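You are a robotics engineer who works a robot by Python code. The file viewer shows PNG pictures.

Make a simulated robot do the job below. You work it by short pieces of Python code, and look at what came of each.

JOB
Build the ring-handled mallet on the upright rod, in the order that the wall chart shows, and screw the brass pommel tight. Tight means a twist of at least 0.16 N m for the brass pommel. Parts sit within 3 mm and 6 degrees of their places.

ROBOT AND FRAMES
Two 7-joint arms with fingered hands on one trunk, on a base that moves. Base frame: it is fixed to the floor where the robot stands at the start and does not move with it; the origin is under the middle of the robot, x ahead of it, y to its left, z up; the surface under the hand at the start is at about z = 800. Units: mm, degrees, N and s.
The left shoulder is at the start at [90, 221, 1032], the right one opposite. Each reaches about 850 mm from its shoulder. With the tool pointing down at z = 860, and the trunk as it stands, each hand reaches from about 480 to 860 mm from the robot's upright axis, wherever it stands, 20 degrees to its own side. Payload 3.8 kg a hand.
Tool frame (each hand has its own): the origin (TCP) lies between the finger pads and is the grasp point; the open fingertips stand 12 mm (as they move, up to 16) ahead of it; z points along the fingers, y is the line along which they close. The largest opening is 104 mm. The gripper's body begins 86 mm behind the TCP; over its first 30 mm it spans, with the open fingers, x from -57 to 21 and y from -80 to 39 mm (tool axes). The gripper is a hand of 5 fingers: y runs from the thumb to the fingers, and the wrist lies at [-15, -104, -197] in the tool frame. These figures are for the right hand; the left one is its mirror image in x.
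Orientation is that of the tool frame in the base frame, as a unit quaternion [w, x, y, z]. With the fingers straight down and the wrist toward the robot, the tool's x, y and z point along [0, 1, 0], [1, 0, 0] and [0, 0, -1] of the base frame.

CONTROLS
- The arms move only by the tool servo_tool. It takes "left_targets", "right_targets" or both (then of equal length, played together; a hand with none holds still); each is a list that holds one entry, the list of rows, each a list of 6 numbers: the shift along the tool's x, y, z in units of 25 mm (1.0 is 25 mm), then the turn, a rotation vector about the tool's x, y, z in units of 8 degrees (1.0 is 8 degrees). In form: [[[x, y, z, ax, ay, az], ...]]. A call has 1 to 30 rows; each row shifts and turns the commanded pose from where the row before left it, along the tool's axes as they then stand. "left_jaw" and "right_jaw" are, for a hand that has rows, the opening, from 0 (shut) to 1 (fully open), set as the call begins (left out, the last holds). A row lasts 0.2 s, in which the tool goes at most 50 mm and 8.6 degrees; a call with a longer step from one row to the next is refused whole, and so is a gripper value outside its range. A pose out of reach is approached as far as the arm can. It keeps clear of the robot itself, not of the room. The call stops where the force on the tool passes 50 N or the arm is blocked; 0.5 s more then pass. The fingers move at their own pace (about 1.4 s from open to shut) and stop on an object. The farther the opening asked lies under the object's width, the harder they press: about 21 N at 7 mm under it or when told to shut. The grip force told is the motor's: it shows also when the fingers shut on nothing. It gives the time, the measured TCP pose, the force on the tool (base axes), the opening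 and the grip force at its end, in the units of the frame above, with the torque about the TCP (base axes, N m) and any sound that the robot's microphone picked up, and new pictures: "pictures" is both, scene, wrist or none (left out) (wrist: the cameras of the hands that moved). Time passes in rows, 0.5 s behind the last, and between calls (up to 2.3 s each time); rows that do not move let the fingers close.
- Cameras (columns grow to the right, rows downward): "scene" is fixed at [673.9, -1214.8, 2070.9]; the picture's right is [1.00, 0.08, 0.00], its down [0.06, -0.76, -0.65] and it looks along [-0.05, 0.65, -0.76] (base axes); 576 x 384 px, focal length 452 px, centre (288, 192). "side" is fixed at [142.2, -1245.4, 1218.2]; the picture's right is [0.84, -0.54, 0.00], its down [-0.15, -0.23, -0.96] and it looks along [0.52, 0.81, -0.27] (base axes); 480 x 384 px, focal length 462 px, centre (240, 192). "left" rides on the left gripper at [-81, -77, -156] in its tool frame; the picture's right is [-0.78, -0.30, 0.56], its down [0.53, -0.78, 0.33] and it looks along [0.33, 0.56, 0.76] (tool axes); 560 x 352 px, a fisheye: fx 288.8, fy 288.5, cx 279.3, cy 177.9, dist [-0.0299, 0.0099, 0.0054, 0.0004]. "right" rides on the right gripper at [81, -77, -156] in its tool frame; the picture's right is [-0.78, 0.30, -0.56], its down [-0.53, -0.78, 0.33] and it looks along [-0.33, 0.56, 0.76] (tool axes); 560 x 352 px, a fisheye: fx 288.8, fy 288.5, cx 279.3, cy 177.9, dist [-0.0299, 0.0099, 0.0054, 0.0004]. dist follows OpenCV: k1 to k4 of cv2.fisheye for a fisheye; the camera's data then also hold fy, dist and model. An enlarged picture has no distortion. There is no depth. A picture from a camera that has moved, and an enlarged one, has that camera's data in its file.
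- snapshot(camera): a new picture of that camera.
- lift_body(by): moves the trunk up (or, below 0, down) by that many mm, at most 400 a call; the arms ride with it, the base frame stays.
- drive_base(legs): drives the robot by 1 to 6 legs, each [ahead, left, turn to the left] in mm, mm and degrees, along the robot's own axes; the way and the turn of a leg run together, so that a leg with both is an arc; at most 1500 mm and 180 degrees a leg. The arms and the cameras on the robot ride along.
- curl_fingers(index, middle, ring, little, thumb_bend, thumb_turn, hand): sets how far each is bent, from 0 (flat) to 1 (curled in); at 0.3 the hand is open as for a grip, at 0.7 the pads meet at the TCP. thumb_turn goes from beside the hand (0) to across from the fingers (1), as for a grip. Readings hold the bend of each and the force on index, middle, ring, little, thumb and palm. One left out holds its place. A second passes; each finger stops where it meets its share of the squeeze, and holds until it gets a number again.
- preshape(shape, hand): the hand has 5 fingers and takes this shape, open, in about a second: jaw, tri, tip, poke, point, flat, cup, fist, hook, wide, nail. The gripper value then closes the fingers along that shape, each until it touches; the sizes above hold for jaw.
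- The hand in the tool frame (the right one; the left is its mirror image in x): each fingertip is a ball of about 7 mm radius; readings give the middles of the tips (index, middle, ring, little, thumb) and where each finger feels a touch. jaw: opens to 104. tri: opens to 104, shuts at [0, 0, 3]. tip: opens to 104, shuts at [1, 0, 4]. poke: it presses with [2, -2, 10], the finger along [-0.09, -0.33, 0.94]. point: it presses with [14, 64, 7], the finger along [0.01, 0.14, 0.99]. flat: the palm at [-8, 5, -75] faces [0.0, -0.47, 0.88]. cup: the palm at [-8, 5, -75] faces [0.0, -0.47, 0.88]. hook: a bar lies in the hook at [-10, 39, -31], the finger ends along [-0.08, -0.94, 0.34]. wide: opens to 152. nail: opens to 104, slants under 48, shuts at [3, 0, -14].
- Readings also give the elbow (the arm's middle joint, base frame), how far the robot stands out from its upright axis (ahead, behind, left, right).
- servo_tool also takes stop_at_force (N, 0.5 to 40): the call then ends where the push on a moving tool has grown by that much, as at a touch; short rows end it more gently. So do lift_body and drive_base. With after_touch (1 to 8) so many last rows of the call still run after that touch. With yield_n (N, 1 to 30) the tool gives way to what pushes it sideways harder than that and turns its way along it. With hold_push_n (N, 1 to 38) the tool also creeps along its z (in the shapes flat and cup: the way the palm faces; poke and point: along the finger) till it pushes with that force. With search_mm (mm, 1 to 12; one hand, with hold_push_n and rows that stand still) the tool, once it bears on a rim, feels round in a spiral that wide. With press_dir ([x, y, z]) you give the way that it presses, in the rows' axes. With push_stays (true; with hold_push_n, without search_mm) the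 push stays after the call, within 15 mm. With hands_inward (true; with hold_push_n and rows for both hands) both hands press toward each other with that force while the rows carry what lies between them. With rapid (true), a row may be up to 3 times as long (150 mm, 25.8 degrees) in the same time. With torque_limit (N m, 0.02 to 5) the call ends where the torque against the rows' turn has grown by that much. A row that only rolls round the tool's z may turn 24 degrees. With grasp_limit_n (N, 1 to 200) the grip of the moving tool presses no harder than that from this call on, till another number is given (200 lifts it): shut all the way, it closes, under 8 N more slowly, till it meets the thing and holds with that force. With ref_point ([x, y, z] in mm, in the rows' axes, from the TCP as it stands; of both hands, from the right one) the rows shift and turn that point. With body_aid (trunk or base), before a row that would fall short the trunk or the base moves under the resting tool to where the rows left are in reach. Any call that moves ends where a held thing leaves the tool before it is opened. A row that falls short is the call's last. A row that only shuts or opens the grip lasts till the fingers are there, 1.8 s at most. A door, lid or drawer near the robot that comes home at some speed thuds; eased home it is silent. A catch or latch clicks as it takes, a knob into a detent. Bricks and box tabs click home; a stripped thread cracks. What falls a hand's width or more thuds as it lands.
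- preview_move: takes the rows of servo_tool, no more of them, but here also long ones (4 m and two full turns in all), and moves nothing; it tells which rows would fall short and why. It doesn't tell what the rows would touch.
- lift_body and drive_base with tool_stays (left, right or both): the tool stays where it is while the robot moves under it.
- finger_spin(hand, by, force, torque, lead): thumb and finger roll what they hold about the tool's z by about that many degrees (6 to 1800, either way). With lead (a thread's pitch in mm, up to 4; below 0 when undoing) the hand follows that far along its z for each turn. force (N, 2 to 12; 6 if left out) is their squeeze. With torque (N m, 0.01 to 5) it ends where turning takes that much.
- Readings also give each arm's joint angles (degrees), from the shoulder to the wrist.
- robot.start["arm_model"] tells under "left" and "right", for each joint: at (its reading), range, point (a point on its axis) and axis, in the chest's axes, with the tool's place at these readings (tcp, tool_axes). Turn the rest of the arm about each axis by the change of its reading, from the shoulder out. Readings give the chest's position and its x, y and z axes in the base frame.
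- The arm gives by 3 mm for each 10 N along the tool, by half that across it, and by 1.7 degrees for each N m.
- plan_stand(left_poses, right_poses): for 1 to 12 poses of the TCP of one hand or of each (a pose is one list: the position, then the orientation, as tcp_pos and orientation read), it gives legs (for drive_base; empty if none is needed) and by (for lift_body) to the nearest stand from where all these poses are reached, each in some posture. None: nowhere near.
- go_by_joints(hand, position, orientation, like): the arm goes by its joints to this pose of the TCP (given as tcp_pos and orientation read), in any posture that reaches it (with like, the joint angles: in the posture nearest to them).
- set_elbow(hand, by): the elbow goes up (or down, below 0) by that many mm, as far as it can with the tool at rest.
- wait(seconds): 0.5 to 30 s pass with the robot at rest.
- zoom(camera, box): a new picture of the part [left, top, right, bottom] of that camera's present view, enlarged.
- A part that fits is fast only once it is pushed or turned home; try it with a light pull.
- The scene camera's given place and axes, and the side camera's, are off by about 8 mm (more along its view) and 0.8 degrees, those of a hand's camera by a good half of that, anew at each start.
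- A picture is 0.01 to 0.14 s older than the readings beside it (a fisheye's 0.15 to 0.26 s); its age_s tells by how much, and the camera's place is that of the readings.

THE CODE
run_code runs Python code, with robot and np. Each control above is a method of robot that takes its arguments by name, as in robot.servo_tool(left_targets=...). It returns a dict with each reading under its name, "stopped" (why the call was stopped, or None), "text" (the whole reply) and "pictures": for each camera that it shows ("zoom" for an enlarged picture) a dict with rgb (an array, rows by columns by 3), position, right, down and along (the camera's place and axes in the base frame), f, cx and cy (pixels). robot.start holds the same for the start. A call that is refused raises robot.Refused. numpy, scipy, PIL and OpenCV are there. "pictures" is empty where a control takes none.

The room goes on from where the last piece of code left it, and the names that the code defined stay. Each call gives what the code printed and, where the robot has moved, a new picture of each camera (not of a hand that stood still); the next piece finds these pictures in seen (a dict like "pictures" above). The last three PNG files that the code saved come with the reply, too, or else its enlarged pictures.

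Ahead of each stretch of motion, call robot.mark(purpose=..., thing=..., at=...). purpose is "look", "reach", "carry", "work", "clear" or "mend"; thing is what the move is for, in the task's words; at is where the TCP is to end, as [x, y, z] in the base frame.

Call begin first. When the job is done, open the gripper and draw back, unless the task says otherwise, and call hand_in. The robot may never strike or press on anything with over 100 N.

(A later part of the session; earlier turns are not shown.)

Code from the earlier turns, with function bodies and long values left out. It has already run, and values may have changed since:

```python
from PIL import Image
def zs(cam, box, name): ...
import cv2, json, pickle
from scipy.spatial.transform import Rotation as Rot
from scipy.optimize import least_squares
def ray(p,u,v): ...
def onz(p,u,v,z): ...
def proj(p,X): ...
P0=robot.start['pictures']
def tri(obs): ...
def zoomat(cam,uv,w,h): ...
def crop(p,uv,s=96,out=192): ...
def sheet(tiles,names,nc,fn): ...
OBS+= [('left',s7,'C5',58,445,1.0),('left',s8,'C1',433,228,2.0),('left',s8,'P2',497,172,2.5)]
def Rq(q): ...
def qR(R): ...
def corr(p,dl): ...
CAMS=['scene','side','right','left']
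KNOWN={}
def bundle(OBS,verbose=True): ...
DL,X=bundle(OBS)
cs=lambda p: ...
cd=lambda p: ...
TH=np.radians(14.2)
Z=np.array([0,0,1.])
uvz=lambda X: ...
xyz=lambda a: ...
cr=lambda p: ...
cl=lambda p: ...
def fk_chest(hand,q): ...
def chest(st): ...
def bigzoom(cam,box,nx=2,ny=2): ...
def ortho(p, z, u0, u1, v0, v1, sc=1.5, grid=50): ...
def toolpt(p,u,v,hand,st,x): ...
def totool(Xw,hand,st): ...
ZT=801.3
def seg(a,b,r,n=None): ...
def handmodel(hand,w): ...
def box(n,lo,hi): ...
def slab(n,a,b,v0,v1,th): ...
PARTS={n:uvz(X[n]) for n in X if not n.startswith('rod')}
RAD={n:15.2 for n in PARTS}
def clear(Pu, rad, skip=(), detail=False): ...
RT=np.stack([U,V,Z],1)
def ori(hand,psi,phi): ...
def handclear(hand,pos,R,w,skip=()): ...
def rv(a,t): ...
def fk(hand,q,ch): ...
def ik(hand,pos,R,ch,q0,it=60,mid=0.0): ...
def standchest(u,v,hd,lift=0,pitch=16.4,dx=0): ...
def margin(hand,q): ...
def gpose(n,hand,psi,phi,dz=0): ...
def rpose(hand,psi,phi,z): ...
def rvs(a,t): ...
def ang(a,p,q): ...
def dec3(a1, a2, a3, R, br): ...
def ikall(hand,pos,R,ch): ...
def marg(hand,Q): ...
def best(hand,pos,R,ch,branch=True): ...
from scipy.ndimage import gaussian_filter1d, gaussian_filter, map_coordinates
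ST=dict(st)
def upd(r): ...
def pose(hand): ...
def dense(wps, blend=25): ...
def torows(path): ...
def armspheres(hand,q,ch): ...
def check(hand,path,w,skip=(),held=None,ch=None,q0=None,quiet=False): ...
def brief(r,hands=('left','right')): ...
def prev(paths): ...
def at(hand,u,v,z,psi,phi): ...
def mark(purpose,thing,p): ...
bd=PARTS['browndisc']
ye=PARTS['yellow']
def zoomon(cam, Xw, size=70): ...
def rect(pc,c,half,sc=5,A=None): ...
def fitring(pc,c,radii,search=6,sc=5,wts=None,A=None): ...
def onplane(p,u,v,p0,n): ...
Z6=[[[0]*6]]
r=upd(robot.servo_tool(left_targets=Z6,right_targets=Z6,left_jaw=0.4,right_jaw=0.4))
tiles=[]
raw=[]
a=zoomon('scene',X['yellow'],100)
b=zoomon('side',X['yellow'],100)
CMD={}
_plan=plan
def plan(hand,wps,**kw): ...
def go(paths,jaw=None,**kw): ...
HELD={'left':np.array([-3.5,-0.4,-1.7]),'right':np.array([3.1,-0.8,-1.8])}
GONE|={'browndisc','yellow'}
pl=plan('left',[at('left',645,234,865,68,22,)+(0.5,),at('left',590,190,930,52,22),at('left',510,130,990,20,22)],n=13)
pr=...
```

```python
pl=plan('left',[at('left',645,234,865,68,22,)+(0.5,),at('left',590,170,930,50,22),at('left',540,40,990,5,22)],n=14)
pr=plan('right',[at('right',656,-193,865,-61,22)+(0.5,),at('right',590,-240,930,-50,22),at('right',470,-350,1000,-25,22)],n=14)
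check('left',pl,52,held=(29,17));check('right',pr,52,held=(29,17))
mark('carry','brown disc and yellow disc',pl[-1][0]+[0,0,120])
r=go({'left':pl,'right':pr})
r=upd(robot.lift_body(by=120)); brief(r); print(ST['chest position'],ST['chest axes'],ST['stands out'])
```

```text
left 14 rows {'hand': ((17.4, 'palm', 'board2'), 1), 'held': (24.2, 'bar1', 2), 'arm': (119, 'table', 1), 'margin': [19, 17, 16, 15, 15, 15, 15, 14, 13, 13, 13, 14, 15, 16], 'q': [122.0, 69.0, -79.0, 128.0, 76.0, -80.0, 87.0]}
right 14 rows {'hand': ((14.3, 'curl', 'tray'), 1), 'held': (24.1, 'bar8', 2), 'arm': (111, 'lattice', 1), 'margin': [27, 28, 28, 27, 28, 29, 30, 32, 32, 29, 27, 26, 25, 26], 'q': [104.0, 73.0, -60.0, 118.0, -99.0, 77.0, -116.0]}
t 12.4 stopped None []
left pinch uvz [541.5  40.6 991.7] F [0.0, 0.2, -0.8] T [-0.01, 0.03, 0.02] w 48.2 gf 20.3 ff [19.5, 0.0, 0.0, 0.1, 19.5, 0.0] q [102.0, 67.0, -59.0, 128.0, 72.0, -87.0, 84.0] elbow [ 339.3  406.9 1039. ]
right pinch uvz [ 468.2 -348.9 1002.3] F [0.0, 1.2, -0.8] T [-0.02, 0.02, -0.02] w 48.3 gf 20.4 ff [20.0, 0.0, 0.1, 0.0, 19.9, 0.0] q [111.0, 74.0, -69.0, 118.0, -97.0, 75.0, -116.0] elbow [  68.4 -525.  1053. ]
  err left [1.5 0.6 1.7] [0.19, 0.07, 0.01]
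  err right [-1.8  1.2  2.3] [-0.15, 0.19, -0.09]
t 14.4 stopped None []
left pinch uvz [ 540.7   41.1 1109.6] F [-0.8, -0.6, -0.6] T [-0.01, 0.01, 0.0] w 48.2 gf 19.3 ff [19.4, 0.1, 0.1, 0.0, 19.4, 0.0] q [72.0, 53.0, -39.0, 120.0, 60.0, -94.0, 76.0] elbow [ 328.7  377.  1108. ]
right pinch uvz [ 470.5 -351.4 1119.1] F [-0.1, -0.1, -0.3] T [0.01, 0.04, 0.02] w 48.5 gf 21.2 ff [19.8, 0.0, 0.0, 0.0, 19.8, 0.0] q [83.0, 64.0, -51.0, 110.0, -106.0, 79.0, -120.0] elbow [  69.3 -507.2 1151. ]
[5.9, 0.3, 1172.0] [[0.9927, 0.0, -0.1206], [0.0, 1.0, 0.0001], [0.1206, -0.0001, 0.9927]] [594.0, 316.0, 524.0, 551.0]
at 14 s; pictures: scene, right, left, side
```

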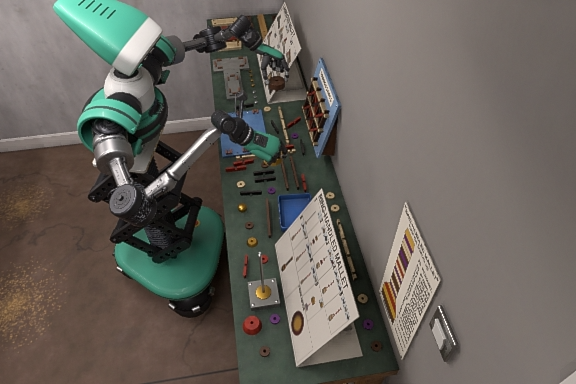

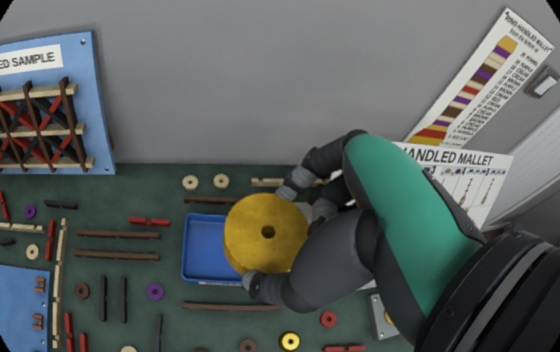

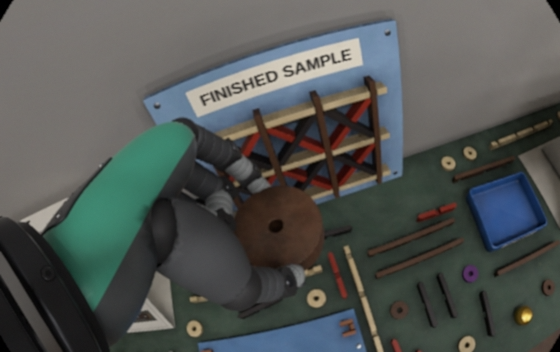

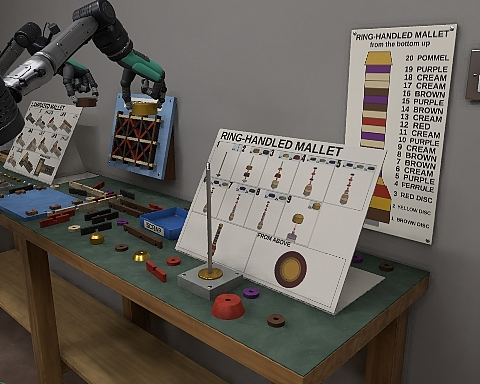

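```python
def sch(u,v,hd): return standchest(u,v,hd,128.5,6.93,-45.4)
CAND={}
for n,hands,phis,thr in [('reddisc',['right'],[22],8),('ferrule',['left','right'],[22],8),('P3',['left','right'],[15],8),('P4',['left'],[15],5),('C5',['left'],[15],6),('C6',['left'],[15],5),('C3',['left','right'],[14],7),('C4',['left','right'],[14],7),('B3',['left','right'],[15],9),('B4',['left','right'],[15],9),('R1',['left','right'],[15],9),('C2',['left','right'],[15],9)]:
    CAND[n]=[]
    for h in hands:
        for phi in phis:
            for psi in range(-90,91,10):
                c_=handclear(h,*gpose(n,h,psi,phi),2*RAD[n]+12,(n,))[0]
                if c_>=thr: CAND[n].append((h,psi,phi,c_))
    print(n,[(h[0],a,int(c_)) for h,a,b,c_ in CAND[n]])
def evalstand(ch,verbose=False):
    res={}
    for n,L in CAND.items():
        b=max([(best(h,*gpose(n,h,a,ph),ch)[0],h[0],a) for h,a,ph,c_ in L[::(1 if verbose or len(L)<6 else 2)]]); res[n]=b
    for h,psis in [('left',[-60,-40,-20]),('right',[-40,-20,0,20])]:
        res['rod'+h]=max([(min(best(h,*rpose(h,a,b,z),ch)[0] for b,z in [(14,1065),(22,1070),(22,870)]),h[0],a) for a in psis])
    return res
out=[]
for u0 in (-20,20):
  for v0 in (-380,-330,-280):
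    for hd in (-18,-10,-2):
        res=evalstand(sch(u0,v0,hd)); m=sorted((v[0],k) for k,v in res.items()); out.append((m[0][0]+m[1][0]*.3,u0,v0,hd,[(int(a),k) for a,k in m[:4]]))
for o in sorted(out,reverse=True)[:8]: print(o[1:])
```

```text
reddisc [('r', -70, 10), ('r', -60, 17), ('r', -50, 24), ('r', -40, 26), ('r', -30, 22), ('r', -20, 16), ('r', -10, 11), ('r', 0, 8), ('r', 10, 8), ('r', 20, 10), ('r', 30, 15), ('r', 40, 11)]
ferrule [('l', -30, 10), ('l', -20, 13), ('l', -10, 14), ('l', 0, 14), ('l', 10, 14), ('l', 20, 15), ('l', 30, 17), ('l', 40, 17), ('l', 50, 18), ('l', 60, 18), ('l', 70, 16), ('l', 80, 15), ('l', 90, 15), ('r', -90, 15), ('r', -80, 14), ('r', -70, 10), ('r', -60, 8), ('r', -50, 8), ('r', 0, 15), ('r', 10, 15), ('r', 20, 15), ('r', 30, 16), ('r', 40, 15), ('r', 50, 12), ('r', 60, 8), ('r', 70, 9)]
P3 [('l', -50, 10), ('l', -40, 13), ('l', -30, 11), ('l', -20, 9), ('l', 50, 12), ('l', 60, 12), ('l', 70, 10), ('l', 80, 11), ('r', 60, 9), ('r', 70, 9)]
P4 [('l', 60, 6), ('l', 70, 11), ('l', 80, 9)]
C5 [('l', 70, 6), ('l', 80, 8), ('l', 90, 6)]
C6 [('l', -50, 6), ('l', 50, 5), ('l', 60, 6)]
C3 [('l', 50, 7), ('l', 60, 11), ('r', -60, 10), ('r', -50, 8)]
C4 [('l', 50, 10), ('l', 60, 11), ('r', -70, 9), ('r', -60, 11), ('r', -50, 10)]
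B3 [('l', -90, 12), ('l', -80, 13), ('l', -70, 14), ('l', -60, 15), ('l', -50, 16), ('l', -40, 18), ('l', -30, 18), ('l', -20, 18), ('l', -10, 15), ('l', 0, 10), ('l', 30, 9), ('l', 40, 10), ('l', 50, 13), ('l', 60, 15), ('l', 70, 18), ('l', 80, 17), ('l', 90, 15), ('r', -90, 15), ('r', -80, 16), ('r', -70, 18), ('r', -60, 18), ('r', -50, 18), ('r', -40, 18), ('r', -30, 18), ('r', -20, 18), ('r', -10, 17), ('r', 0, 17), ('r', 10, 17), ('r', 20, 18), ('r', 30, 18), ('r', 40, 16), ('r', 50, 15), ('r', 60, 14), ('r', 70, 13), ('r', 80, 12), ('r', 90, 12)]
B4 [('l', -50, 9), ('l', -40, 11), ('l', -10, 9), ('l', 0, 10), ('l', 10, 10), ('l', 20, 10), ('l', 30, 10), ('l', 40, 11), ('l', 50, 11), ('r', -40, 9), ('r', -10, 11), ('r', 0, 11), ('r', 10, 11), ('r', 20, 11), ('r', 30, 10), ('r', 40, 11)]
R1 [('l', -30, 10), ('l', -20, 12), ('l', -10, 11), ('l', 0, 10), ('l', 10, 11), ('l', 20, 12), ('l', 30, 14), ('l', 40, 17), ('l', 50, 13), ('l', 60, 10), ('r', -90, 10), ('r', -80, 10), ('r', -70, 11), ('r', -60, 13), ('r', -50, 16), ('r', -40, 14), ('r', -30, 13), ('r', -20, 12), ('r', -10, 11), ('r', 0, 10), ('r', 10, 11), ('r', 20, 12)]
C2 [('l', -70, 9), ('l', -60, 12), ('l', -50, 12), ('l', -40, 13), ('l', -30, 14), ('l', -20, 16), ('l', -10, 16), ('l', 0, 15), ('l', 10, 15), ('l', 20, 17), ('l', 30, 18), ('l', 40, 18), ('l', 50, 18), ('l', 60, 14), ('l', 70, 10), ('r', -60, 10), ('r', -50, 11), ('r', -40, 11), ('r', -30, 11), ('r', -20, 11), ('r', -10, 11), ('r', 0, 10), ('r', 10, 10), ('r', 20, 10), ('r', 30, 10), ('r', 40, 12), ('r', 50, 12), ('r', 60, 11)]
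(-20, -280, -18, [(23, 'rodleft'), (25, 'rodright'), (27, 'C2'), (34, 'P3')])
(-20, -380, -18, [(23, 'rodright'), (26, 'C2'), (29, 'R1'), (32, 'reddisc')])
(-20, -330, -18, [(22, 'C2'), (25, 'rodright'), (32, 'ferrule'), (34, 'rodleft')])
(-20, -330, -10, [(21, 'rodright'), (23, 'rodleft'), (27, 'ferrule'), (27, 'C2')])
(20, -330, -18, [(19, 'rodright'), (22, 'C2'), (26, 'P3'), (26, 'ferrule')])
(20, -280, -18, [(17, 'rodright'), (24, 'rodleft'), (25, 'P3'), (29, 'B4')])
(-20, -380, -10, [(16, 'rodright'), (26, 'ferrule'), (30, 'C2'), (33, 'reddisc')])
(20, -380, -18, [(15, 'rodright'), (19, 'C2'), (24, 'R1'), (24, 'ferrule')])
at 14 s; pictures: none, as the robot has not moved
```

```python
print({k:(int(v[0]),)+v[1:] for k,v in evalstand(sch(-20,-330,-14.3),True).items()})
def legto(u,v,hd):
    x,y,h=ST['robot x, y, heading']; d=xyz([u,v,0])-np.array([x,y,0]); Rz=Rot.from_euler('z',h,degrees=True).as_matrix(); d=Rz.T@d
    return [float(d[0]),float(d[1]),float(hd+np.degrees(TH)-h)]
leg=legto(-20,-330,-14.3); leg[2]=0; print(leg)
mark('carry','brown disc and yellow disc',pose('left')[0]+[leg[0],leg[1],0])
r=upd(robot.drive_base(legs=[leg])); brief(r); print(ST['robot x, y, heading'],uvz(np.array(ST['robot x, y, heading'])),ST['chest position'])
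for h in CMD: CMD[h]=pose(h)
```

```text
{'reddisc': (47, 'r', 40), 'ferrule': (36, 'r', 70), 'P3': (37, 'l', -50), 'P4': (54, 'l', 60), 'C5': (51, 'l', 70), 'C6': (46, 'l', -50), 'C3': (42, 'l', 50), 'C4': (38, 'l', 50), 'B3': (42, 'r', 90), 'B4': (44, 'l', -50), 'R1': (38, 'l', 0), 'C2': (24, 'l', -70), 'rodleft': (29, 'l', -60), 'rodright': (24, 'r', 0)}
[59.031109620302466, -325.7205806135694, 0]
t 17.3 stopped None []
left pinch uvz [ 518.1 -287.8 1111.1] F [-0.4, 0.7, -1.0] T [-0.01, 0.02, 0.01] w 48.7 gf 21.0 ff [19.6, 0.0, 0.1, 0.1, 19.5, 0.0] q [72.0, 53.0, -39.0, 120.0, 60.0, -94.0, 76.0] elbow [ 306.5   45.5 1107.1]
right pinch uvz [ 446.8 -678.9 1121.3] F [-0.6, 0.1, 0.5] T [0.01, 0.04, 0.05] w 48.5 gf 20.7 ff [19.9, 0.0, 0.0, 0.0, 19.8, 0.1] q [83.0, 64.0, -51.0, 110.0, -106.0, 79.0, -120.0] elbow [  47.6 -837.1 1153.9]
[57.5, -323.2, -0.0] [ -23.5 -327.4   -0. ] [64.0, -324.3, 1172.2]
at 17 s; pictures: scene, right, left, side
```

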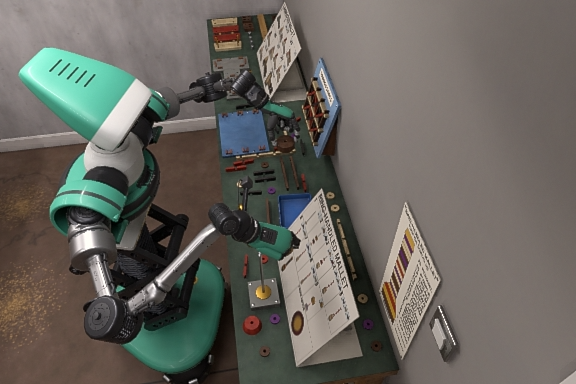

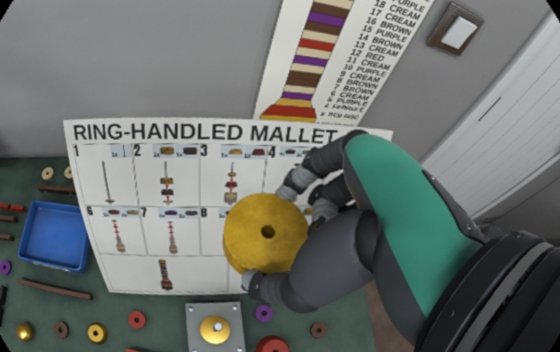

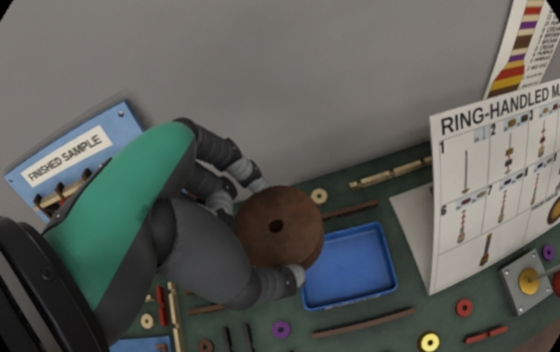

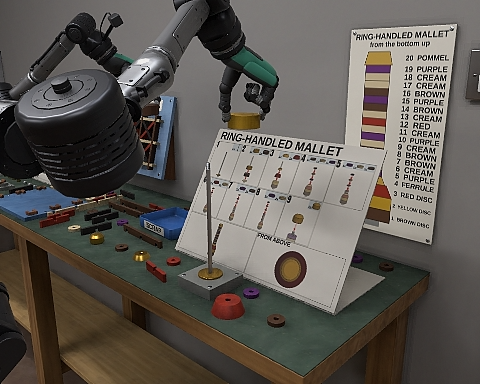

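```python
RZ={}
tiles=[]
for cam in ['side','scene','right']:
    p=zoomon(cam,X['rodtop'],20); pc=corr(p,DL[cam]); RZ[cam]=p
    depth=(X['rodtop']-pc['position'])@pc['along']; s_=20*p['f']/depth; c_=proj(pc,X['rodtop'])
    t=crop(p,c_,s=s_,out=400); 
    a=np.linspace(0,2*np.pi,24,endpoint=False)
    for zz,rr in [(0,3.2),(-12,4)]:
        for uv in proj(pc,X['rodtop']+np.stack([rr*np.cos(a),rr*np.sin(a),zz+0*a],1)): cv2.circle(t,tuple(int(round(z)) for z in (uv-c_)*400/s_+200),1,(255,0,0),-1)
    tiles.append(t); RZ[cam]=(p,c_,s_)
sheet(tiles,['side','scene','right'],3,'a1.png')
tiles=[];names=[];NEW=[]
for cam,L in [('right',['R1','B3','ferrule','P1','B1','P3','C3','C4']),('left',['P3','R1','ferrule','P1','C4','C6','B4'])]:
    for n in L:
        p=zoomon(cam,X[n],50); pc=corr(p,DL[cam]); c_,s_,vis=fitring(pc,X[n],[5,14.8] if n!='ferrule' else [5,14])
        print(cam,n,uvz(c_-X[n]),round(s_,2)); tiles.append(cv2.resize(vis,(200,200))); names.append(cam+n); NEW.append((cam,p,n,*proj(pc,c_),0.5))
sheet(tiles,names,5,'a2.png')
```

```text
right R1 [1.7 1.4 0. ] 0.98
right B3 [1.2 1.4 0. ] 0.92
right ferrule [1.6 1.6 0. ] 0.93
right P1 [1.7 0.7 0. ] 0.98
right B1 [1.7 0.5 0. ] 0.94
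right P3 [1.7 1.9 0. ] 0.92
right C3 [2.2 1.9 0. ] 0.95
right C4 [2.  1.6 0. ] 0.64
left P3 [-1.3  0.6  0. ] 0.98
left R1 [-1.3 -0.6  0. ] 0.98
left ferrule [-1.4 -0.   0. ] 0.95
left P1 [-1.2 -1.6  0. ] 0.92
left C4 [-0.9  0.1  0. ] 0.93
left C6 [-1.1  0.8  0. ] 0.96
left B4 [-1.1  1.   0. ] 0.93
at 17 s; pictures: a1.png, a2.png
```

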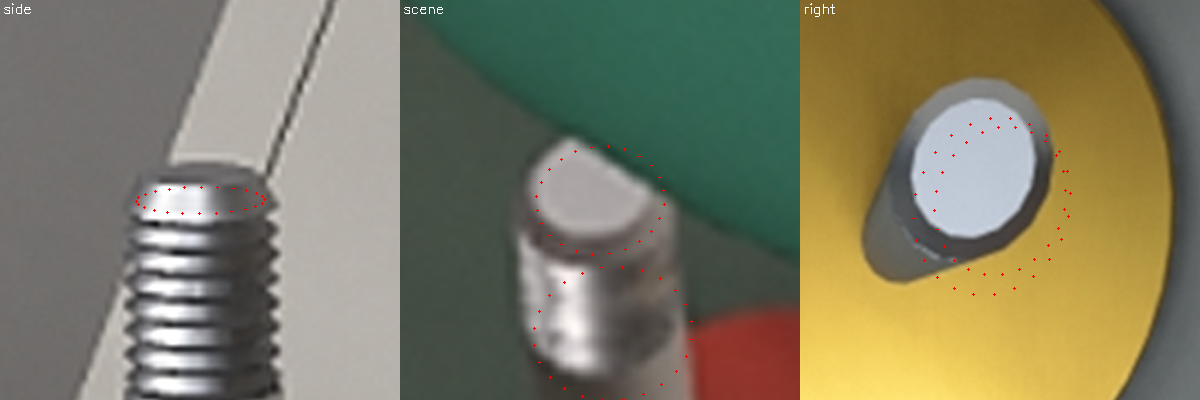

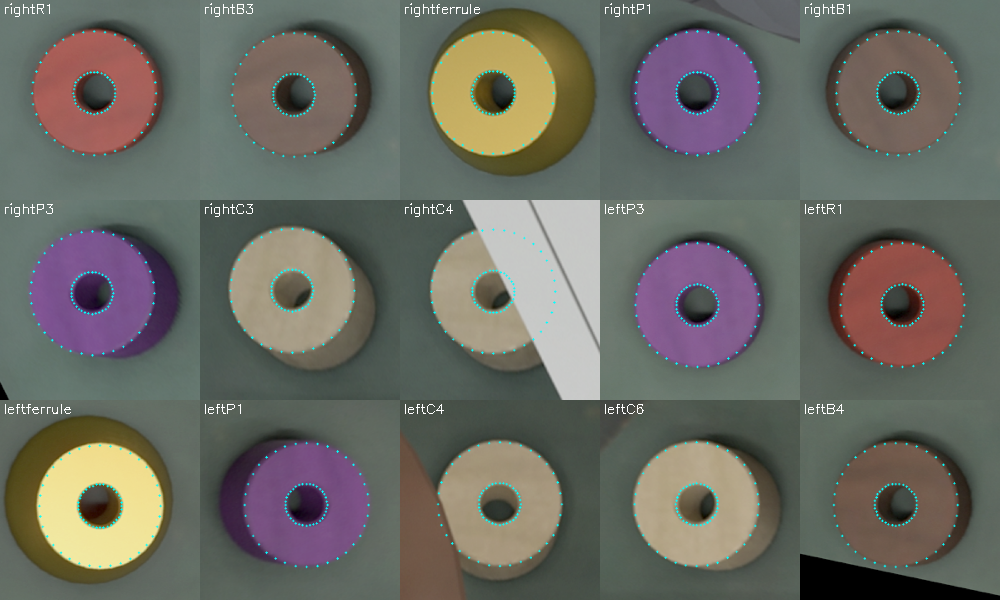

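```python
OBS=[o for o in OBS if not(o[2]=='rodtop' and o[0] in('side','scene'))]
for cam,(a,b) in dict(side=(203,173),scene=(185,186),right=(174,168)).items():
    p,c_,s_=RZ[cam]; OBS.append((cam,p,'rodtop',c_[0]+(a-200)*s_/400,c_[1]+(b-200)*s_/400,0.2))
OBS+=NEW
for i,o in enumerate(OBS):
    if o[0] in('scene','right','left') and len(o[2])==2 and o[5]==0.6:
        pc=corr(o[1],DL[o[0]]); c_,s_,_=fitring(pc,X[o[2]],[5,14.8],search=3)
        if s_>0.7: OBS[i]=(o[0],o[1],o[2],*proj(pc,c_),0.4)
def bundle(OBS,verbose=True):
    names=sorted({o[2] for o in OBS if o[2] not in KNOWN})
    vk=lambda o:(o[0],)+tuple(np.round(np.array(o[1]['position'])/3))
    views=sorted({vk(o) for o in OBS if o[0] in('left','right')}); nv=len(views); nn=len(names)
    x0=np.concatenate([DL[c] for c in CAMS]+[X[n] for n in names]+[[809.5]]+[np.zeros(6*nv)])
    O=[];Rm=[];Dc=[]
    for cam,p,n,u,v,s in OBS:
        o,d=ray(p,u,v); R=np.stack([p['right'],p['down'],p['along']],1); O.append(o);Rm.append(R);Dc.append(R.T@d)
    O,Rm,Dc=map(np.array,(O,Rm,Dc)); ci=np.array([CAMS.index(o[0]) for o in OBS]); sg=np.array([o[5] for o in OBS])
    alln=names+list(KNOWN); ni=np.array([alln.index(o[2]) for o in OBS]); KN=np.array(list(KNOWN.values()))
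    vi=np.array([views.index(vk(o)) if o[0] in('left','right') and not o[2].startswith('tip') else nv for o in OBS])
    ring=[i for i,n in enumerate(names) if len(n)==2]
    def f(x):
        D=x[:24].reshape(4,6); XX=np.vstack([x[24:24+3*nn].reshape(-1,3),KN]); N=np.vstack([x[25+3*nn:].reshape(-1,6),np.zeros(6)])
        DD=D[ci]+N[vi]; d=np.einsum('nij,nj->ni',Rm,Rot.from_rotvec(np.radians(DD[:,3:])).apply(Dc)); oo=O+np.einsum('nij,nj->ni',Rm,DD[:,:3])
        return np.concatenate([(np.cross(XX[ni]-oo,d)/sg[:,None]).ravel(),(D[:2]/[6,6,10,.6,.6,.6]).ravel(),(D[2:]/[3,3,4,.35,.35,.35]).ravel(),(XX[ring,2]-x[24+3*nn])/0.2,(N[:-1]/[.9,.9,.9,.15,.15,.15]).ravel()])
    S=least_squares(f,x0,loss='soft_l1',f_scale=2.5); x=S.x; sd=np.sqrt(np.diag(np.linalg.pinv(S.jac.T@S.jac)))
    D={c:x[6*k:6*k+6] for k,c in enumerate(CAMS)}; XX={n:x[24+3*i:27+3*i] for i,n in enumerate(names)}
    if verbose:
        for k,c in enumerate(CAMS): print(c,np.round(D[c],2).tolist(),np.round(sd[6*k:6*k+6],2).tolist())
        print({n:np.round(uvz(XX[n]),1).tolist() for n in names}); print(sd[24+3*names.index('rodtop'):][:3]); print(np.round(x[25+3*nn:].reshape(-1,6),2).tolist())
        e=np.linalg.norm(f(x)[:3*len(OBS)].reshape(-1,3),axis=1); print('rms',np.sqrt((e**2).mean()),[(o[0],o[2],round(a*o[5],1)) for o,a in zip(OBS,e) if a>2])
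    return D,XX
DL,X=bundle(OBS)
for n in X:
    if n in PARTS: PARTS[n]=uvz(X[n])
RODT=tri([(corr(o[1],DL[o[0]]),o[3],o[4]) for o in OBS if o[2]=='rodtop' and o[0] in('side','scene')]); print(RODT,uvz(RODT[0])); RODT=RODT[0]
```

```text
scene [5.05, -11.09, -0.09, 0.82, -0.47, -0.01] [2.15, 1.95, 3.33, 0.07, 0.08, 0.09]
side [-2.51, 2.32, 6.8, 0.14, -0.11, 0.04] [1.67, 1.35, 2.83, 0.06, 0.08, 0.07]
right [2.59, -3.44, -1.7, 0.17, -0.02, 0.01] [0.73, 0.71, 0.9, 0.13, 0.12, 0.12]
left [4.39, 1.91, 6.33, -0.01, 0.3, -0.08] [0.8, 0.82, 1.03, 0.15, 0.15, 0.13]
{'B1': [370.7, -819.5, 810.0], 'B2': [689.5, -856.8, 809.9], 'B3': [374.9, -363.2, 809.9], 'B4': [467.7, -75.4, 809.9], 'C1': [691.2, -705.7, 809.9], 'C2': [364.1, -165.0, 809.9], 'C3': [686.5, -277.2, 810.0], 'C4': [690.2, -338.5, 810.0], 'C5': [523.4, 268.7, 810.0], 'C6': [530.6, 46.3, 809.9], 'P1': [413.5, -726.9, 810.0], 'P2': [684.7, -789.1, 810.0], 'P3': [475.0, -215.1, 809.9], 'P4': [613.9, 73.7, 809.9], 'R1': [406.4, -511.2, 810.0], 'browndisc': [647.5, 235.1, 825.7], 'ferrule': [377.4, -435.5, 813.1], 'reddisc': [344.2, -735.1, 823.8], 'rodbase': [390.8, -642.5, 827.0], 'rodtop': [390.8, -641.7, 1042.9], 'yellow': [659.8, -190.8, 826.3]}
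[0.7 0.9 0.7]
[[0.09, 0.25, -0.22, -0.05, 0.07, -0.02], [0.23, 0.03, 0.39, 0.04, -0.01, 0.01], [-0.01, -0.33, -0.21, 0.01, 0.01, 0.01], [0.45, 0.74, 0.13, -0.06, 0.02, 0.01]]
rms 0.443160522188876 []
(array([ 536.2, -526.4, 1043. ]), [0.1, 0.1]) [ 390.7 -641.8 1043. ]
at 17 s; pictures: none, as the robot has not moved
```

```python
ROD=uvz(RODT)[:2]; RTZ=1043.0; ZT=801.7
def spheres(hand,pos,R,w,q):
    S,tag=handmodel(hand,w); S=np.hstack([pos+S[:,:3]@R.T,S[:,3:]]); return np.vstack([S,armspheres(hand,q,chest(ST))])
def sight(S,Xw):
    out=[]
    for cam in('side','scene'):
        o=corr(P0[cam],DL[cam])['position']; d=(Xw-o)/np.linalg.norm(Xw-o); t=np.clip((S[:,:3]-o)@d,0,np.linalg.norm(Xw-o))
        out.append(int((np.linalg.norm(S[:,:3]-o-t[:,None]*d,axis=1)-S[:,3]).min()))
    return out
def gap(S1,S2): return int((np.linalg.norm(S1[:,None,:3]-S2[None,:,:3],axis=2)-S1[:,None,3]-S2[None,:,3]).min())
def hold(hand,u,v,z,psi,phi):
    R=ori(hand,psi,phi); return xyz([u,v,z])-R@HELD[hand],R
for psi in (-60,-50,-40,-30,-20):
    print(psi,[handclear('left',*hold('left',*ROD,z,psi,22),66) for z in (851,900,960)],[int(best('left',*hold('left',*ROD,z,psi,22),chest(ST))[0]) for z in (851,1075)])
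for psi in (-40,-30,-20,-10,0,10):
    print('R',psi,[handclear('right',*hold('right',*ROD,z,psi,22),66) for z in (875,900,960)],[int(best('right',*hold('right',*ROD,z,psi,22),chest(ST))[0]) for z in (875,1075)])
pl=plan('left',[hold('left',440,-500,1115,-25,22),hold('left',*ROD,1098,-40,22),hold('left',*ROD,1076,-40,22)+(0.6,)],n=14)
ql=check('left',pl,52)['q']; SL=spheres('left',*pl[-1],52,ql)
for tg in [(420,-800,1110,-20),(420,-800,1000,-20),(420,-830,980,-20),(450,-800,1000,-30),(450,-830,1040,-30),(480,-850,1060,-30)]:
    pr=plan('right',[hold('right',*tg,22)],n=14); res=check('right',pr,52,quiet=True,held=(29,17)); SR=spheres('right',*pr[-1],52,res['q'])
    print(tg,res['hand'],res['held'],min(res['margin']),'sight',sight(SR,RODT+[0,0,25]),'gap',gap(SL,SR))
```

```text
-60 [(10.8, 'curl', 'rod'), (10.8, 'curl', 'rod'), (10.8, 'curl', 'rod')] [29, 31]
-50 [(10.4, 'curl', 'rod'), (10.4, 'curl', 'rod'), (10.4, 'curl', 'rod')] [31, 32]
-40 [(10.1, 'curl', 'rod'), (10.1, 'curl', 'rod'), (10.1, 'curl', 'rod')] [31, 32]
-30 [(10.1, 'curl', 'rod'), (10.1, 'curl', 'rod'), (10.1, 'curl', 'rod')] [30, 31]
-20 [(10.2, 'curl', 'rod'), (10.2, 'curl', 'rod'), (10.2, 'curl', 'rod')] [28, 29]
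R -40 [(8.3, 'curl', 'rod'), (8.3, 'curl', 'rod'), (8.3, 'curl', 'rod')] [15, 12]
R -30 [(9.0, 'curl', 'rod'), (9.0, 'curl', 'rod'), (9.0, 'curl', 'rod')] [17, 14]
R -20 [(9.6, 'curl', 'rod'), (9.6, 'curl', 'rod'), (9.6, 'curl', 'rod')] [20, 18]
R -10 [(9.7, 'curl', 'rod'), (9.7, 'curl', 'rod'), (9.7, 'curl', 'rod')] [24, 22]
R 0 [(9.2, 'curl', 'rod'), (9.2, 'curl', 'rod'), (9.2, 'curl', 'rod')] [27, 26]
R 10 [(8.9, 'curl', 'rod'), (8.9, 'curl', 'rod'), (8.9, 'curl', 'rod')] [11, 13]
left 14 rows {'hand': ((31.6, 'tip', 'rod'), 14), 'arm': (187, 'bar12', 5), 'margin': [20, 19, 18, 18, 18, 20, 23, 25, 28, 30, 29, 25, 25, 25], 'q': [83.0, 3.0, -61.0, 88.0, 56.0, -78.0, 57.0]}
(420, -800, 1110, -20) ((78.0, 'tip', 'rod'), 1) (70.6, 'rod', 1) 23 sight [31, 26] gap 116
(420, -800, 1000, -20) ((56.9, 'tip', 'strut-794'), 12) (58.0, 'rod', 4) 22 sight [-2, 26] gap 107
(420, -830, 980, -20) ((55.4, 'tip', 'strut-794'), 10) (59.8, 'strut-794', 10) 16 sight [-16, 53] gap 125
(450, -800, 1000, -30) ((34.0, 'tip', 'strut-794'), 13) (36.6, 'strut-794', 12) 34 sight [-13, -4] gap 78
(450, -830, 1040, -30) ((68.0, 'tip', 'strut-794'), 12) (53.3, 'strut-794', 14) 29 sight [-3, -2] gap 120
(480, -850, 1060, -30) ((68.7, 'tip', 'board'), 14) (60.5, 'strut-794', 13) 25 sight [-5, 12] gap 141
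at 17 s; pictures: none, as the robot has not moved
```

```python
pr=plan('right',[hold('right',420,-800,1110,-15,22)],n=14)
print([gap(spheres('left',*a,52,ql)[:-25],spheres('right',*b,52,ST['right_joint angles'])[:-25]) for a,b in zip(pl,pr)])
mark('carry','brown disc',pl[-1][0])
r=go({'left':pl,'right':pr})
def cylpts(pc,c,Rt,Rb,h,axis=Z,hole=5):
    # visible edges of a part with its top centre at c: points and their 3D tangents
    e1=np.cross(axis,pc['position']-c); e1/=np.linalg.norm(e1); e2=np.cross(e1,axis)  # e2 toward the camera
    a=np.linspace(0,2*np.pi,48,endpoint=False); cir=np.cos(a)[:,None]*e1+np.sin(a)[:,None]*e2; tan=-np.sin(a)[:,None]*e1+np.cos(a)[:,None]*e2
    P=[c+Rt*cir,c-h*axis+Rb*cir[:25]]; T=[tan,tan[:25]]
    if hole: P.append(c+hole*cir[::2]); T.append(tan[::2])
    t=np.linspace(.1,.9,10)[:,None]
    for sg in(1,-1):
        P.append(c-h*t*axis+sg*(Rt+(Rb-Rt)*t)*e1); d=-h*axis+sg*(Rb-Rt)*e1; T.append(np.tile(d/np.linalg.norm(d),(10,1)))
    return np.vstack(P),np.vstack(T)
def fitcyl(pc,c,Rt,Rb,h,search=4,axis=Z,hole=5):
    P,T=cylpts(pc,c,Rt,Rb,h,axis,hole); uv=proj(pc,P); t=proj(pc,P+0.1*T)-uv; t/=np.linalg.norm(t,axis=1)[:,None]; n=np.stack([-t[:,1],t[:,0]],1)
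    pxmm=np.linalg.norm(proj(pc,c+pc['right'])-proj(pc,c)); sg=max(0.8,0.22*pxmm); f=np.log(pc['rgb'].astype(float)+12)
    gy=np.stack([gaussian_filter(f[...,k],sg,order=(1,0)) for k in range(3)],-1); gx=np.stack([gaussian_filter(f[...,k],sg,order=(0,1)) for k in range(3)],-1)
    s=np.arange(-search,search+.01,0.125)*pxmm; dx,dy=np.meshgrid(s,s); sco=np.zeros(dx.shape)
    for (x,y),nn in zip(uv,n):
        co=[y+dy,x+dx]; g=np.sqrt(sum((map_coordinates(gx[...,k],co,order=1)*nn[0]+map_coordinates(gy[...,k],co,order=1)*nn[1])**2 for k in range(3)))
        sco+=np.tanh(g*sg/0.16)
    j,i=np.unravel_index(sco.argmax(),sco.shape); sh=np.array([s[i],s[j]]); cuv=proj(pc,c)+sh
    size=(2*max(Rt,Rb)+28)*pxmm; cc=proj(pc,c-axis*h*0.7); vis=(255*(crop(pc,cc,s=size,out=400)/255.)**0.8).astype(np.uint8)
    for a in uv+sh: cv2.circle(vis,tuple(int(round(z)) for z in (a-cc)*400/size+200),1,(0,255,255),-1)
    return cuv,sco.max()/len(uv),vis
DIM={'disc':(29,29,24),'ring':(15,15,8.2),'reddisc':(21.5,29,22),'ferrule':(14,19,11.3)}
def locate(hand,kind,fn='a1.png',search=4):
    p_,R_=pose(hand); c=p_+R_@HELD[hand]; Rt,Rb,h=DIM[kind]; obs=[];tiles=[];out={}
    for cam in('side','scene',hand):
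        pc=corr(zoomon(cam,c-Z*h*0.7,2*Rb+36),DL[cam]); cuv,s_,vis=fitcyl(pc,c,Rt,Rb,h,search); obs.append((pc,*cuv)); tiles.append(vis); out[cam]=round(s_,2)
    Xf,e=tri(obs[:2]); Xh=onz(*obs[2],Xf[2]); X3,e3=tri(obs)
    print('scores',out,'| fixed cams - rod',uvz(Xf-RODT),e,'| hand cam',uvz(Xh-RODT),'| model',uvz(c-RODT),'| in tool',totool(Xh,hand,ST))
    sheet(tiles,list(out),3,fn); return Xf,Xh,obs
Xf,Xh,ob=locate('left','disc')
```

```text
[275, 268, 255, 240, 225, 210, 196, 182, 167, 151, 136, 121, 112, 115, 119]
t 20.7 stopped None []
left pinch uvz [ 391.8 -641.9 1068.5] F [-0.9, 0.0, -0.8] T [-0.02, 0.03, -0.04] w 48.6 gf 20.7 ff [19.2, 0.1, 0.1, 0.0, 19.1, 0.0] q [82.0, 2.0, -60.0, 88.0, 55.0, -78.0, 57.0] elbow [ 348.3 -207.7 1109.9]
right pinch uvz [ 421.9 -802.  1102.4] F [-0.1, -0.3, -0.4] T [-0.01, 0.03, -0.03] w 48.5 gf 21.2 ff [19.9, 0.1, 0.1, 0.1, 19.8, 0.1] q [77.0, 75.0, -47.0, 95.0, -88.0, 72.0, -154.0] elbow [  -5.4 -844.1 1152.4]
  err left [ 0.  -0.6 -0.9] [-0.02, -0.07, 0.18]
  err right [ 1.3 -1.1 -1.1] [-0.09, 0.22, -0.15]
scores {'side': np.float64(0.77), 'scene': np.float64(0.78), 'left': np.float64(0.49)} | fixed cams - rod [ 1.9 -1.  32. ] [0.1, 0.1] | hand cam [-1.8 -2.8 32. ] | model [ 0.  -0.6 32.1] | in tool [-6.1 -0.4 -0.5]
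at 21 s; pictures: scene, right, left, side, a1.png
```

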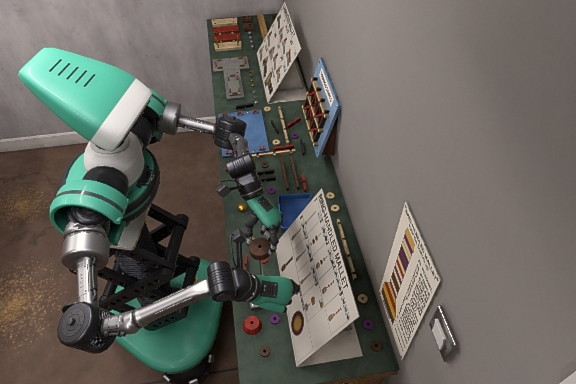

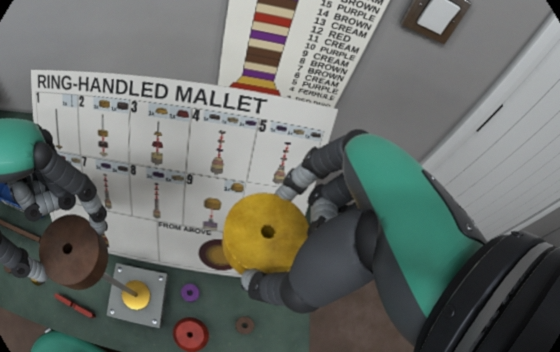

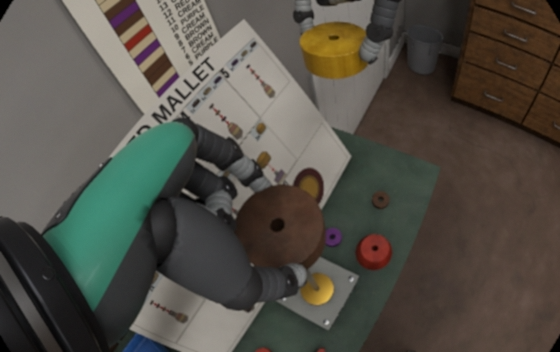

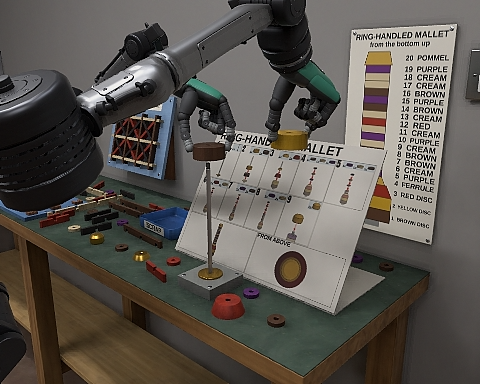

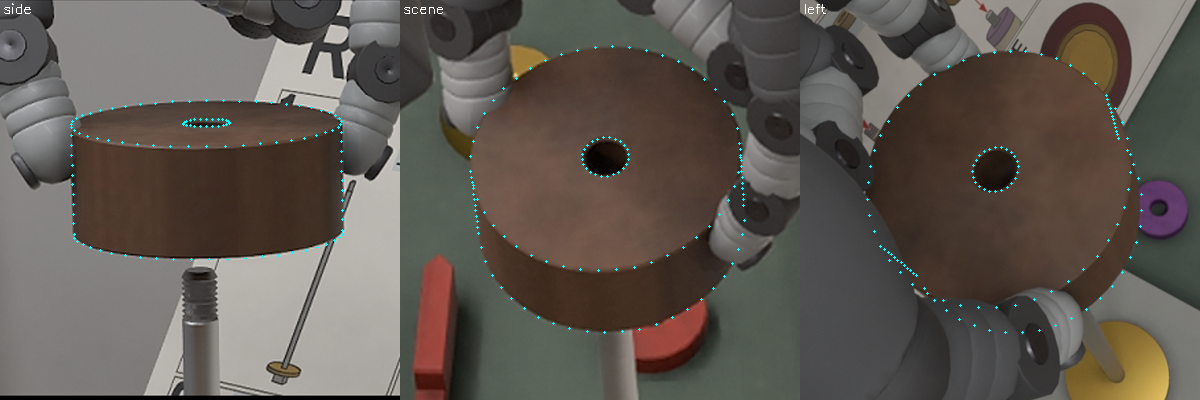

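```python
p=zoomon('left',Xf-Z*16,100); pc=corr(p,DL['left']); p_,R_=pose('left')
print({k:v for k,v in p.items() if k!='rgb'}); print(totool(p['position'],'left',ST),np.round(R_.T@p['along'],3).tolist(),np.round(R_.T@p['right'],3).tolist())
c_,s_,vis=fitring(pc,Xf,[5,29],search=8); print(uvz(c_-RODT),s_,totool(c_,'left',ST))
im=p['rgb'].copy(); a=np.linspace(0,2*np.pi,60)
for cc,col in [(c_,(0,255,255)),(c_-24*Z,(255,255,0))]:
    for uv in proj(pc,cc+29*np.stack([np.cos(a),np.sin(a),0*a],1)): cv2.circle(im,tuple(int(round(z)) for z in uv),1,col,-1)
for cc in [X['rodbase'],X['P1'],RODT]: cv2.circle(im,tuple(int(round(z)) for z in proj(pc,cc)),2,(255,0,0),-1)
Image.fromarray(cv2.resize(im,None,fx=1.6,fy=1.6)).save('a1.png')
for n in ['P1','B1']:
    pp=corr(zoomon('left',X[n],50),DL['left']); cq,s_,_=fitring(pp,X[n],[5,14.9]); print(n,uvz(cq-X[n]),s_)
pr_=corr(zoomon('right',Xf-Z*12,100),DL['right']); cuv,s_,vis=fitcyl(pr_,Xf,29,29,24); print('right cam',uvz(onz(pr_,*cuv,Xf[2])-RODT),s_); Image.fromarray(vis).save('a2.png')
```

```text
{'position': array([ 459.6, -507.3, 1247.1]), 'right': array([-0.7, -0.7, -0.2]), 'down': array([-0.5,  0.7, -0.5]), 'along': array([ 0.5, -0.2, -0.8]), 'f': 1008.4, 'cx': 287.2, 'cy': 62.2, 'age_s': 0.198}
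[ -82.2  -78.  -155.5] [0.336, 0.555, 0.761] [-0.777, -0.293, 0.557]
[-1.8 -2.7 32. ] 0.8341253867271994 [-6.  -0.5 -0.6]
P1 [-2.9 -0.1  0. ] 0.8709445788070412
B1 [-2.5 -0.2  0. ] 0.925217472733887
right cam [ 0.6 -3.7 32. ] 0.6605862358373786
at 21 s; pictures: a1.png, a2.png
```

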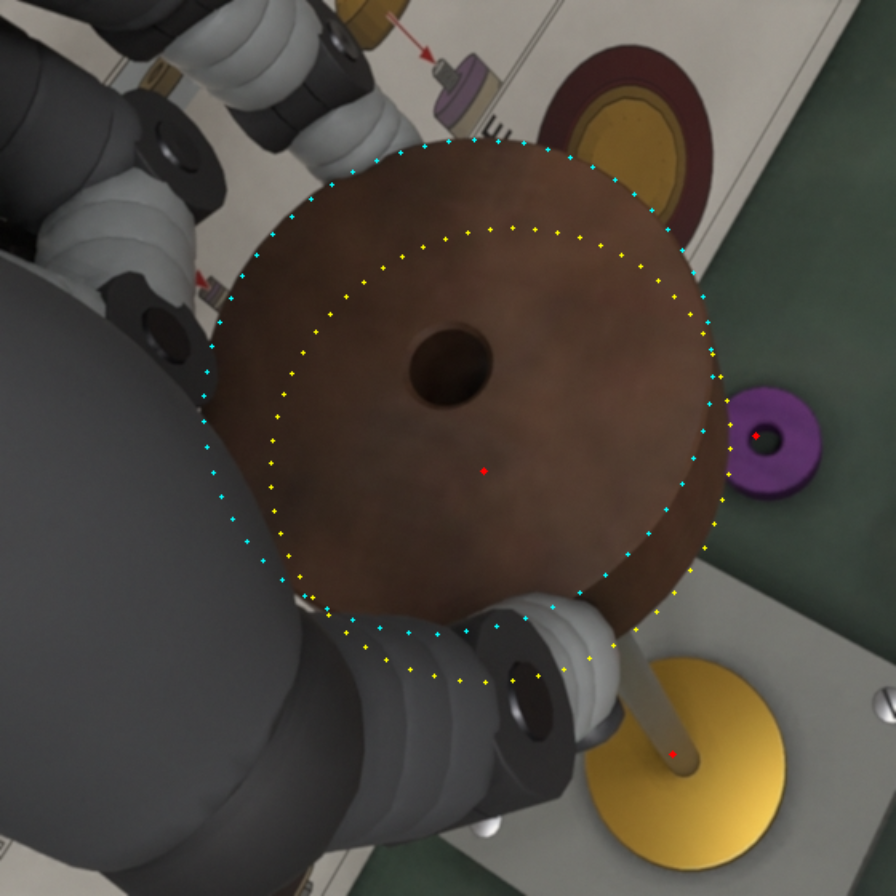

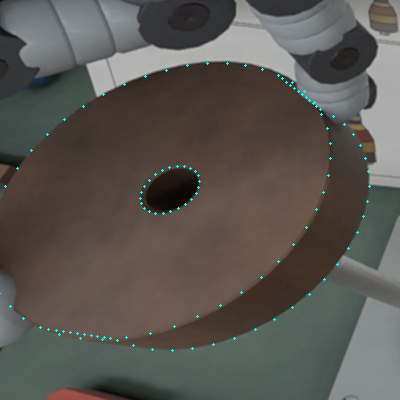

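```python
def shift(hand,d,base=None):
    p,R=base or CMD[hand]; return p+xyz(np.array(d,float)),R
def rowsto(hand,pts): return [CMD[hand]]+list(pts)
d=-uvz(Xf-RODT); d[2]=0; d=d*[1,1,0]+[0,0.2,0]
pth=rowsto('left',[shift('left',d+[0,0,-2]),shift('left',d+[0,0,-6]),shift('left',d+[0,0,-11]),shift('left',d+[0,0,-16]),shift('left',d+[0,0,-21]),shift('left',d+[0,0,-26])])
mark('carry','brown disc',pth[-1][0]-[0,0,198])
r=go({'left':pth},stop_at_force=5)
Xf,Xh,ob=locate('left','disc')
```

```text
t 22.7 stopped None []
left pinch uvz [ 390.6 -640.2 1042.8] F [0.1, 0.0, -0.9] T [0.0, 0.01, -0.02] w 48.6 gf 21.2 ff [19.2, 0.0, 0.0, 0.0, 19.3, 0.0] q [79.0, 4.0, -62.0, 90.0, 53.0, -77.0, 57.0] elbow [ 347.7 -203.1 1092.3]
  err left [ 0.8 -0.2 -0.6] [-0.02, -0.07, 0.18]
scores {'side': np.float64(0.78), 'scene': np.float64(0.74), 'left': np.float64(0.49)} | fixed cams - rod [0.3 0.5 7.1] [0.0, 0.0] | hand cam [-1.3 -2.4  7.1] | model [-1.1  1.   6.4] | in tool [-6.3  1.6 -1.4]
at 23 s; pictures: scene, left, side, a1.png
```

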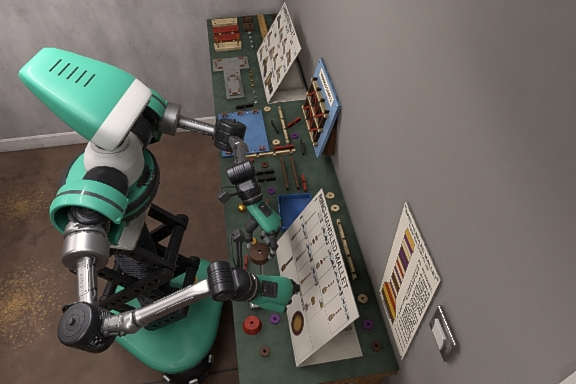

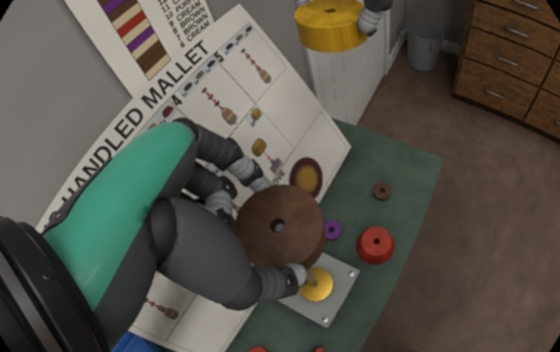

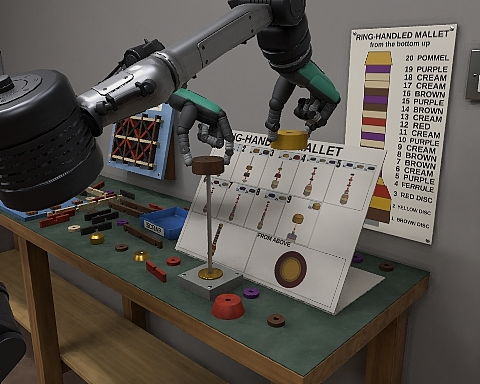

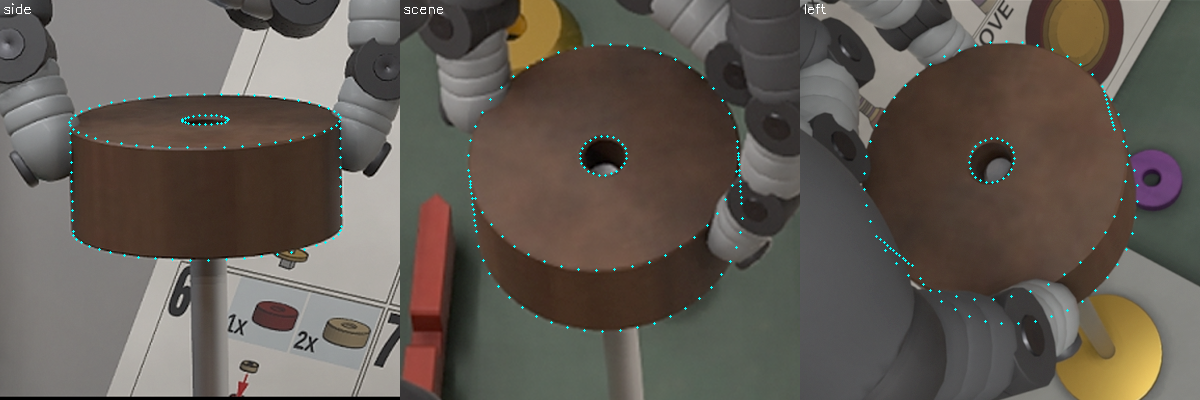

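```python
pth=plan('left',[shift('left',[-0.2,-1.0,-193])],step=22)
check('left',pth,52,('rod',))
r=go({'left':pth})
if r['stopped'] is None:
    pth=rowsto('left',[shift('left',[0,0,-2.5*k]) for k in range(1,5)])
    r=go({'left':pth},stop_at_force=3)
p=zoomon('side',X['rodbase']+15*Z,110); Image.fromarray(p['rgb']).save('a1.png')
```

```text
left 11 rows {'hand': ((19.8, 'tip', 'rodbase'), 11), 'arm': (104, 'rod', 10), 'margin': [27, 27, 28, 28, 28, 29, 29, 29, 28, 28, 28], 'q': [59.0, 6.0, -70.0, 85.0, 38.0, -59.0, 53.0]}
t 25.3 stopped None []
left pinch uvz [ 388.9 -640.7  850.1] F [-1.0, 0.1, 0.6] T [-0.02, 0.0, 0.01] w 48.6 gf 20.5 ff [19.2, 0.0, 0.0, 0.1, 19.1, 0.0] q [63.0, 7.0, -74.0, 85.0, 40.0, -57.0, 57.0] elbow [ 319.  -180.7 1009.5]
  err left [-0.8  0.3 -0.3] [0.07, -0.04, 0.07]
t 26.8 stopped stopped in row 4 (left hand): the force on the tool changed by as much as was asked; the commanded pose now lies on the row's line, as far along as the tool got []
left pinch uvz [ 389.5 -642.1  843. ] F [0.3, 0.2, 1.6] T [0.04, 0.0, -0.02] w 48.8 gf 20.6 ff [19.5, 0.1, 0.0, 0.0, 19.5, 0.1] q [62.0, 7.0, -74.0, 84.0, 40.0, -56.0, 57.0] elbow [ 315.5 -182.7 1006. ]
  err left [-0.1 -1.1  2.6] [0.07, -0.04, 0.07]
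at 27 s; pictures: scene, left, side, a1.png
```

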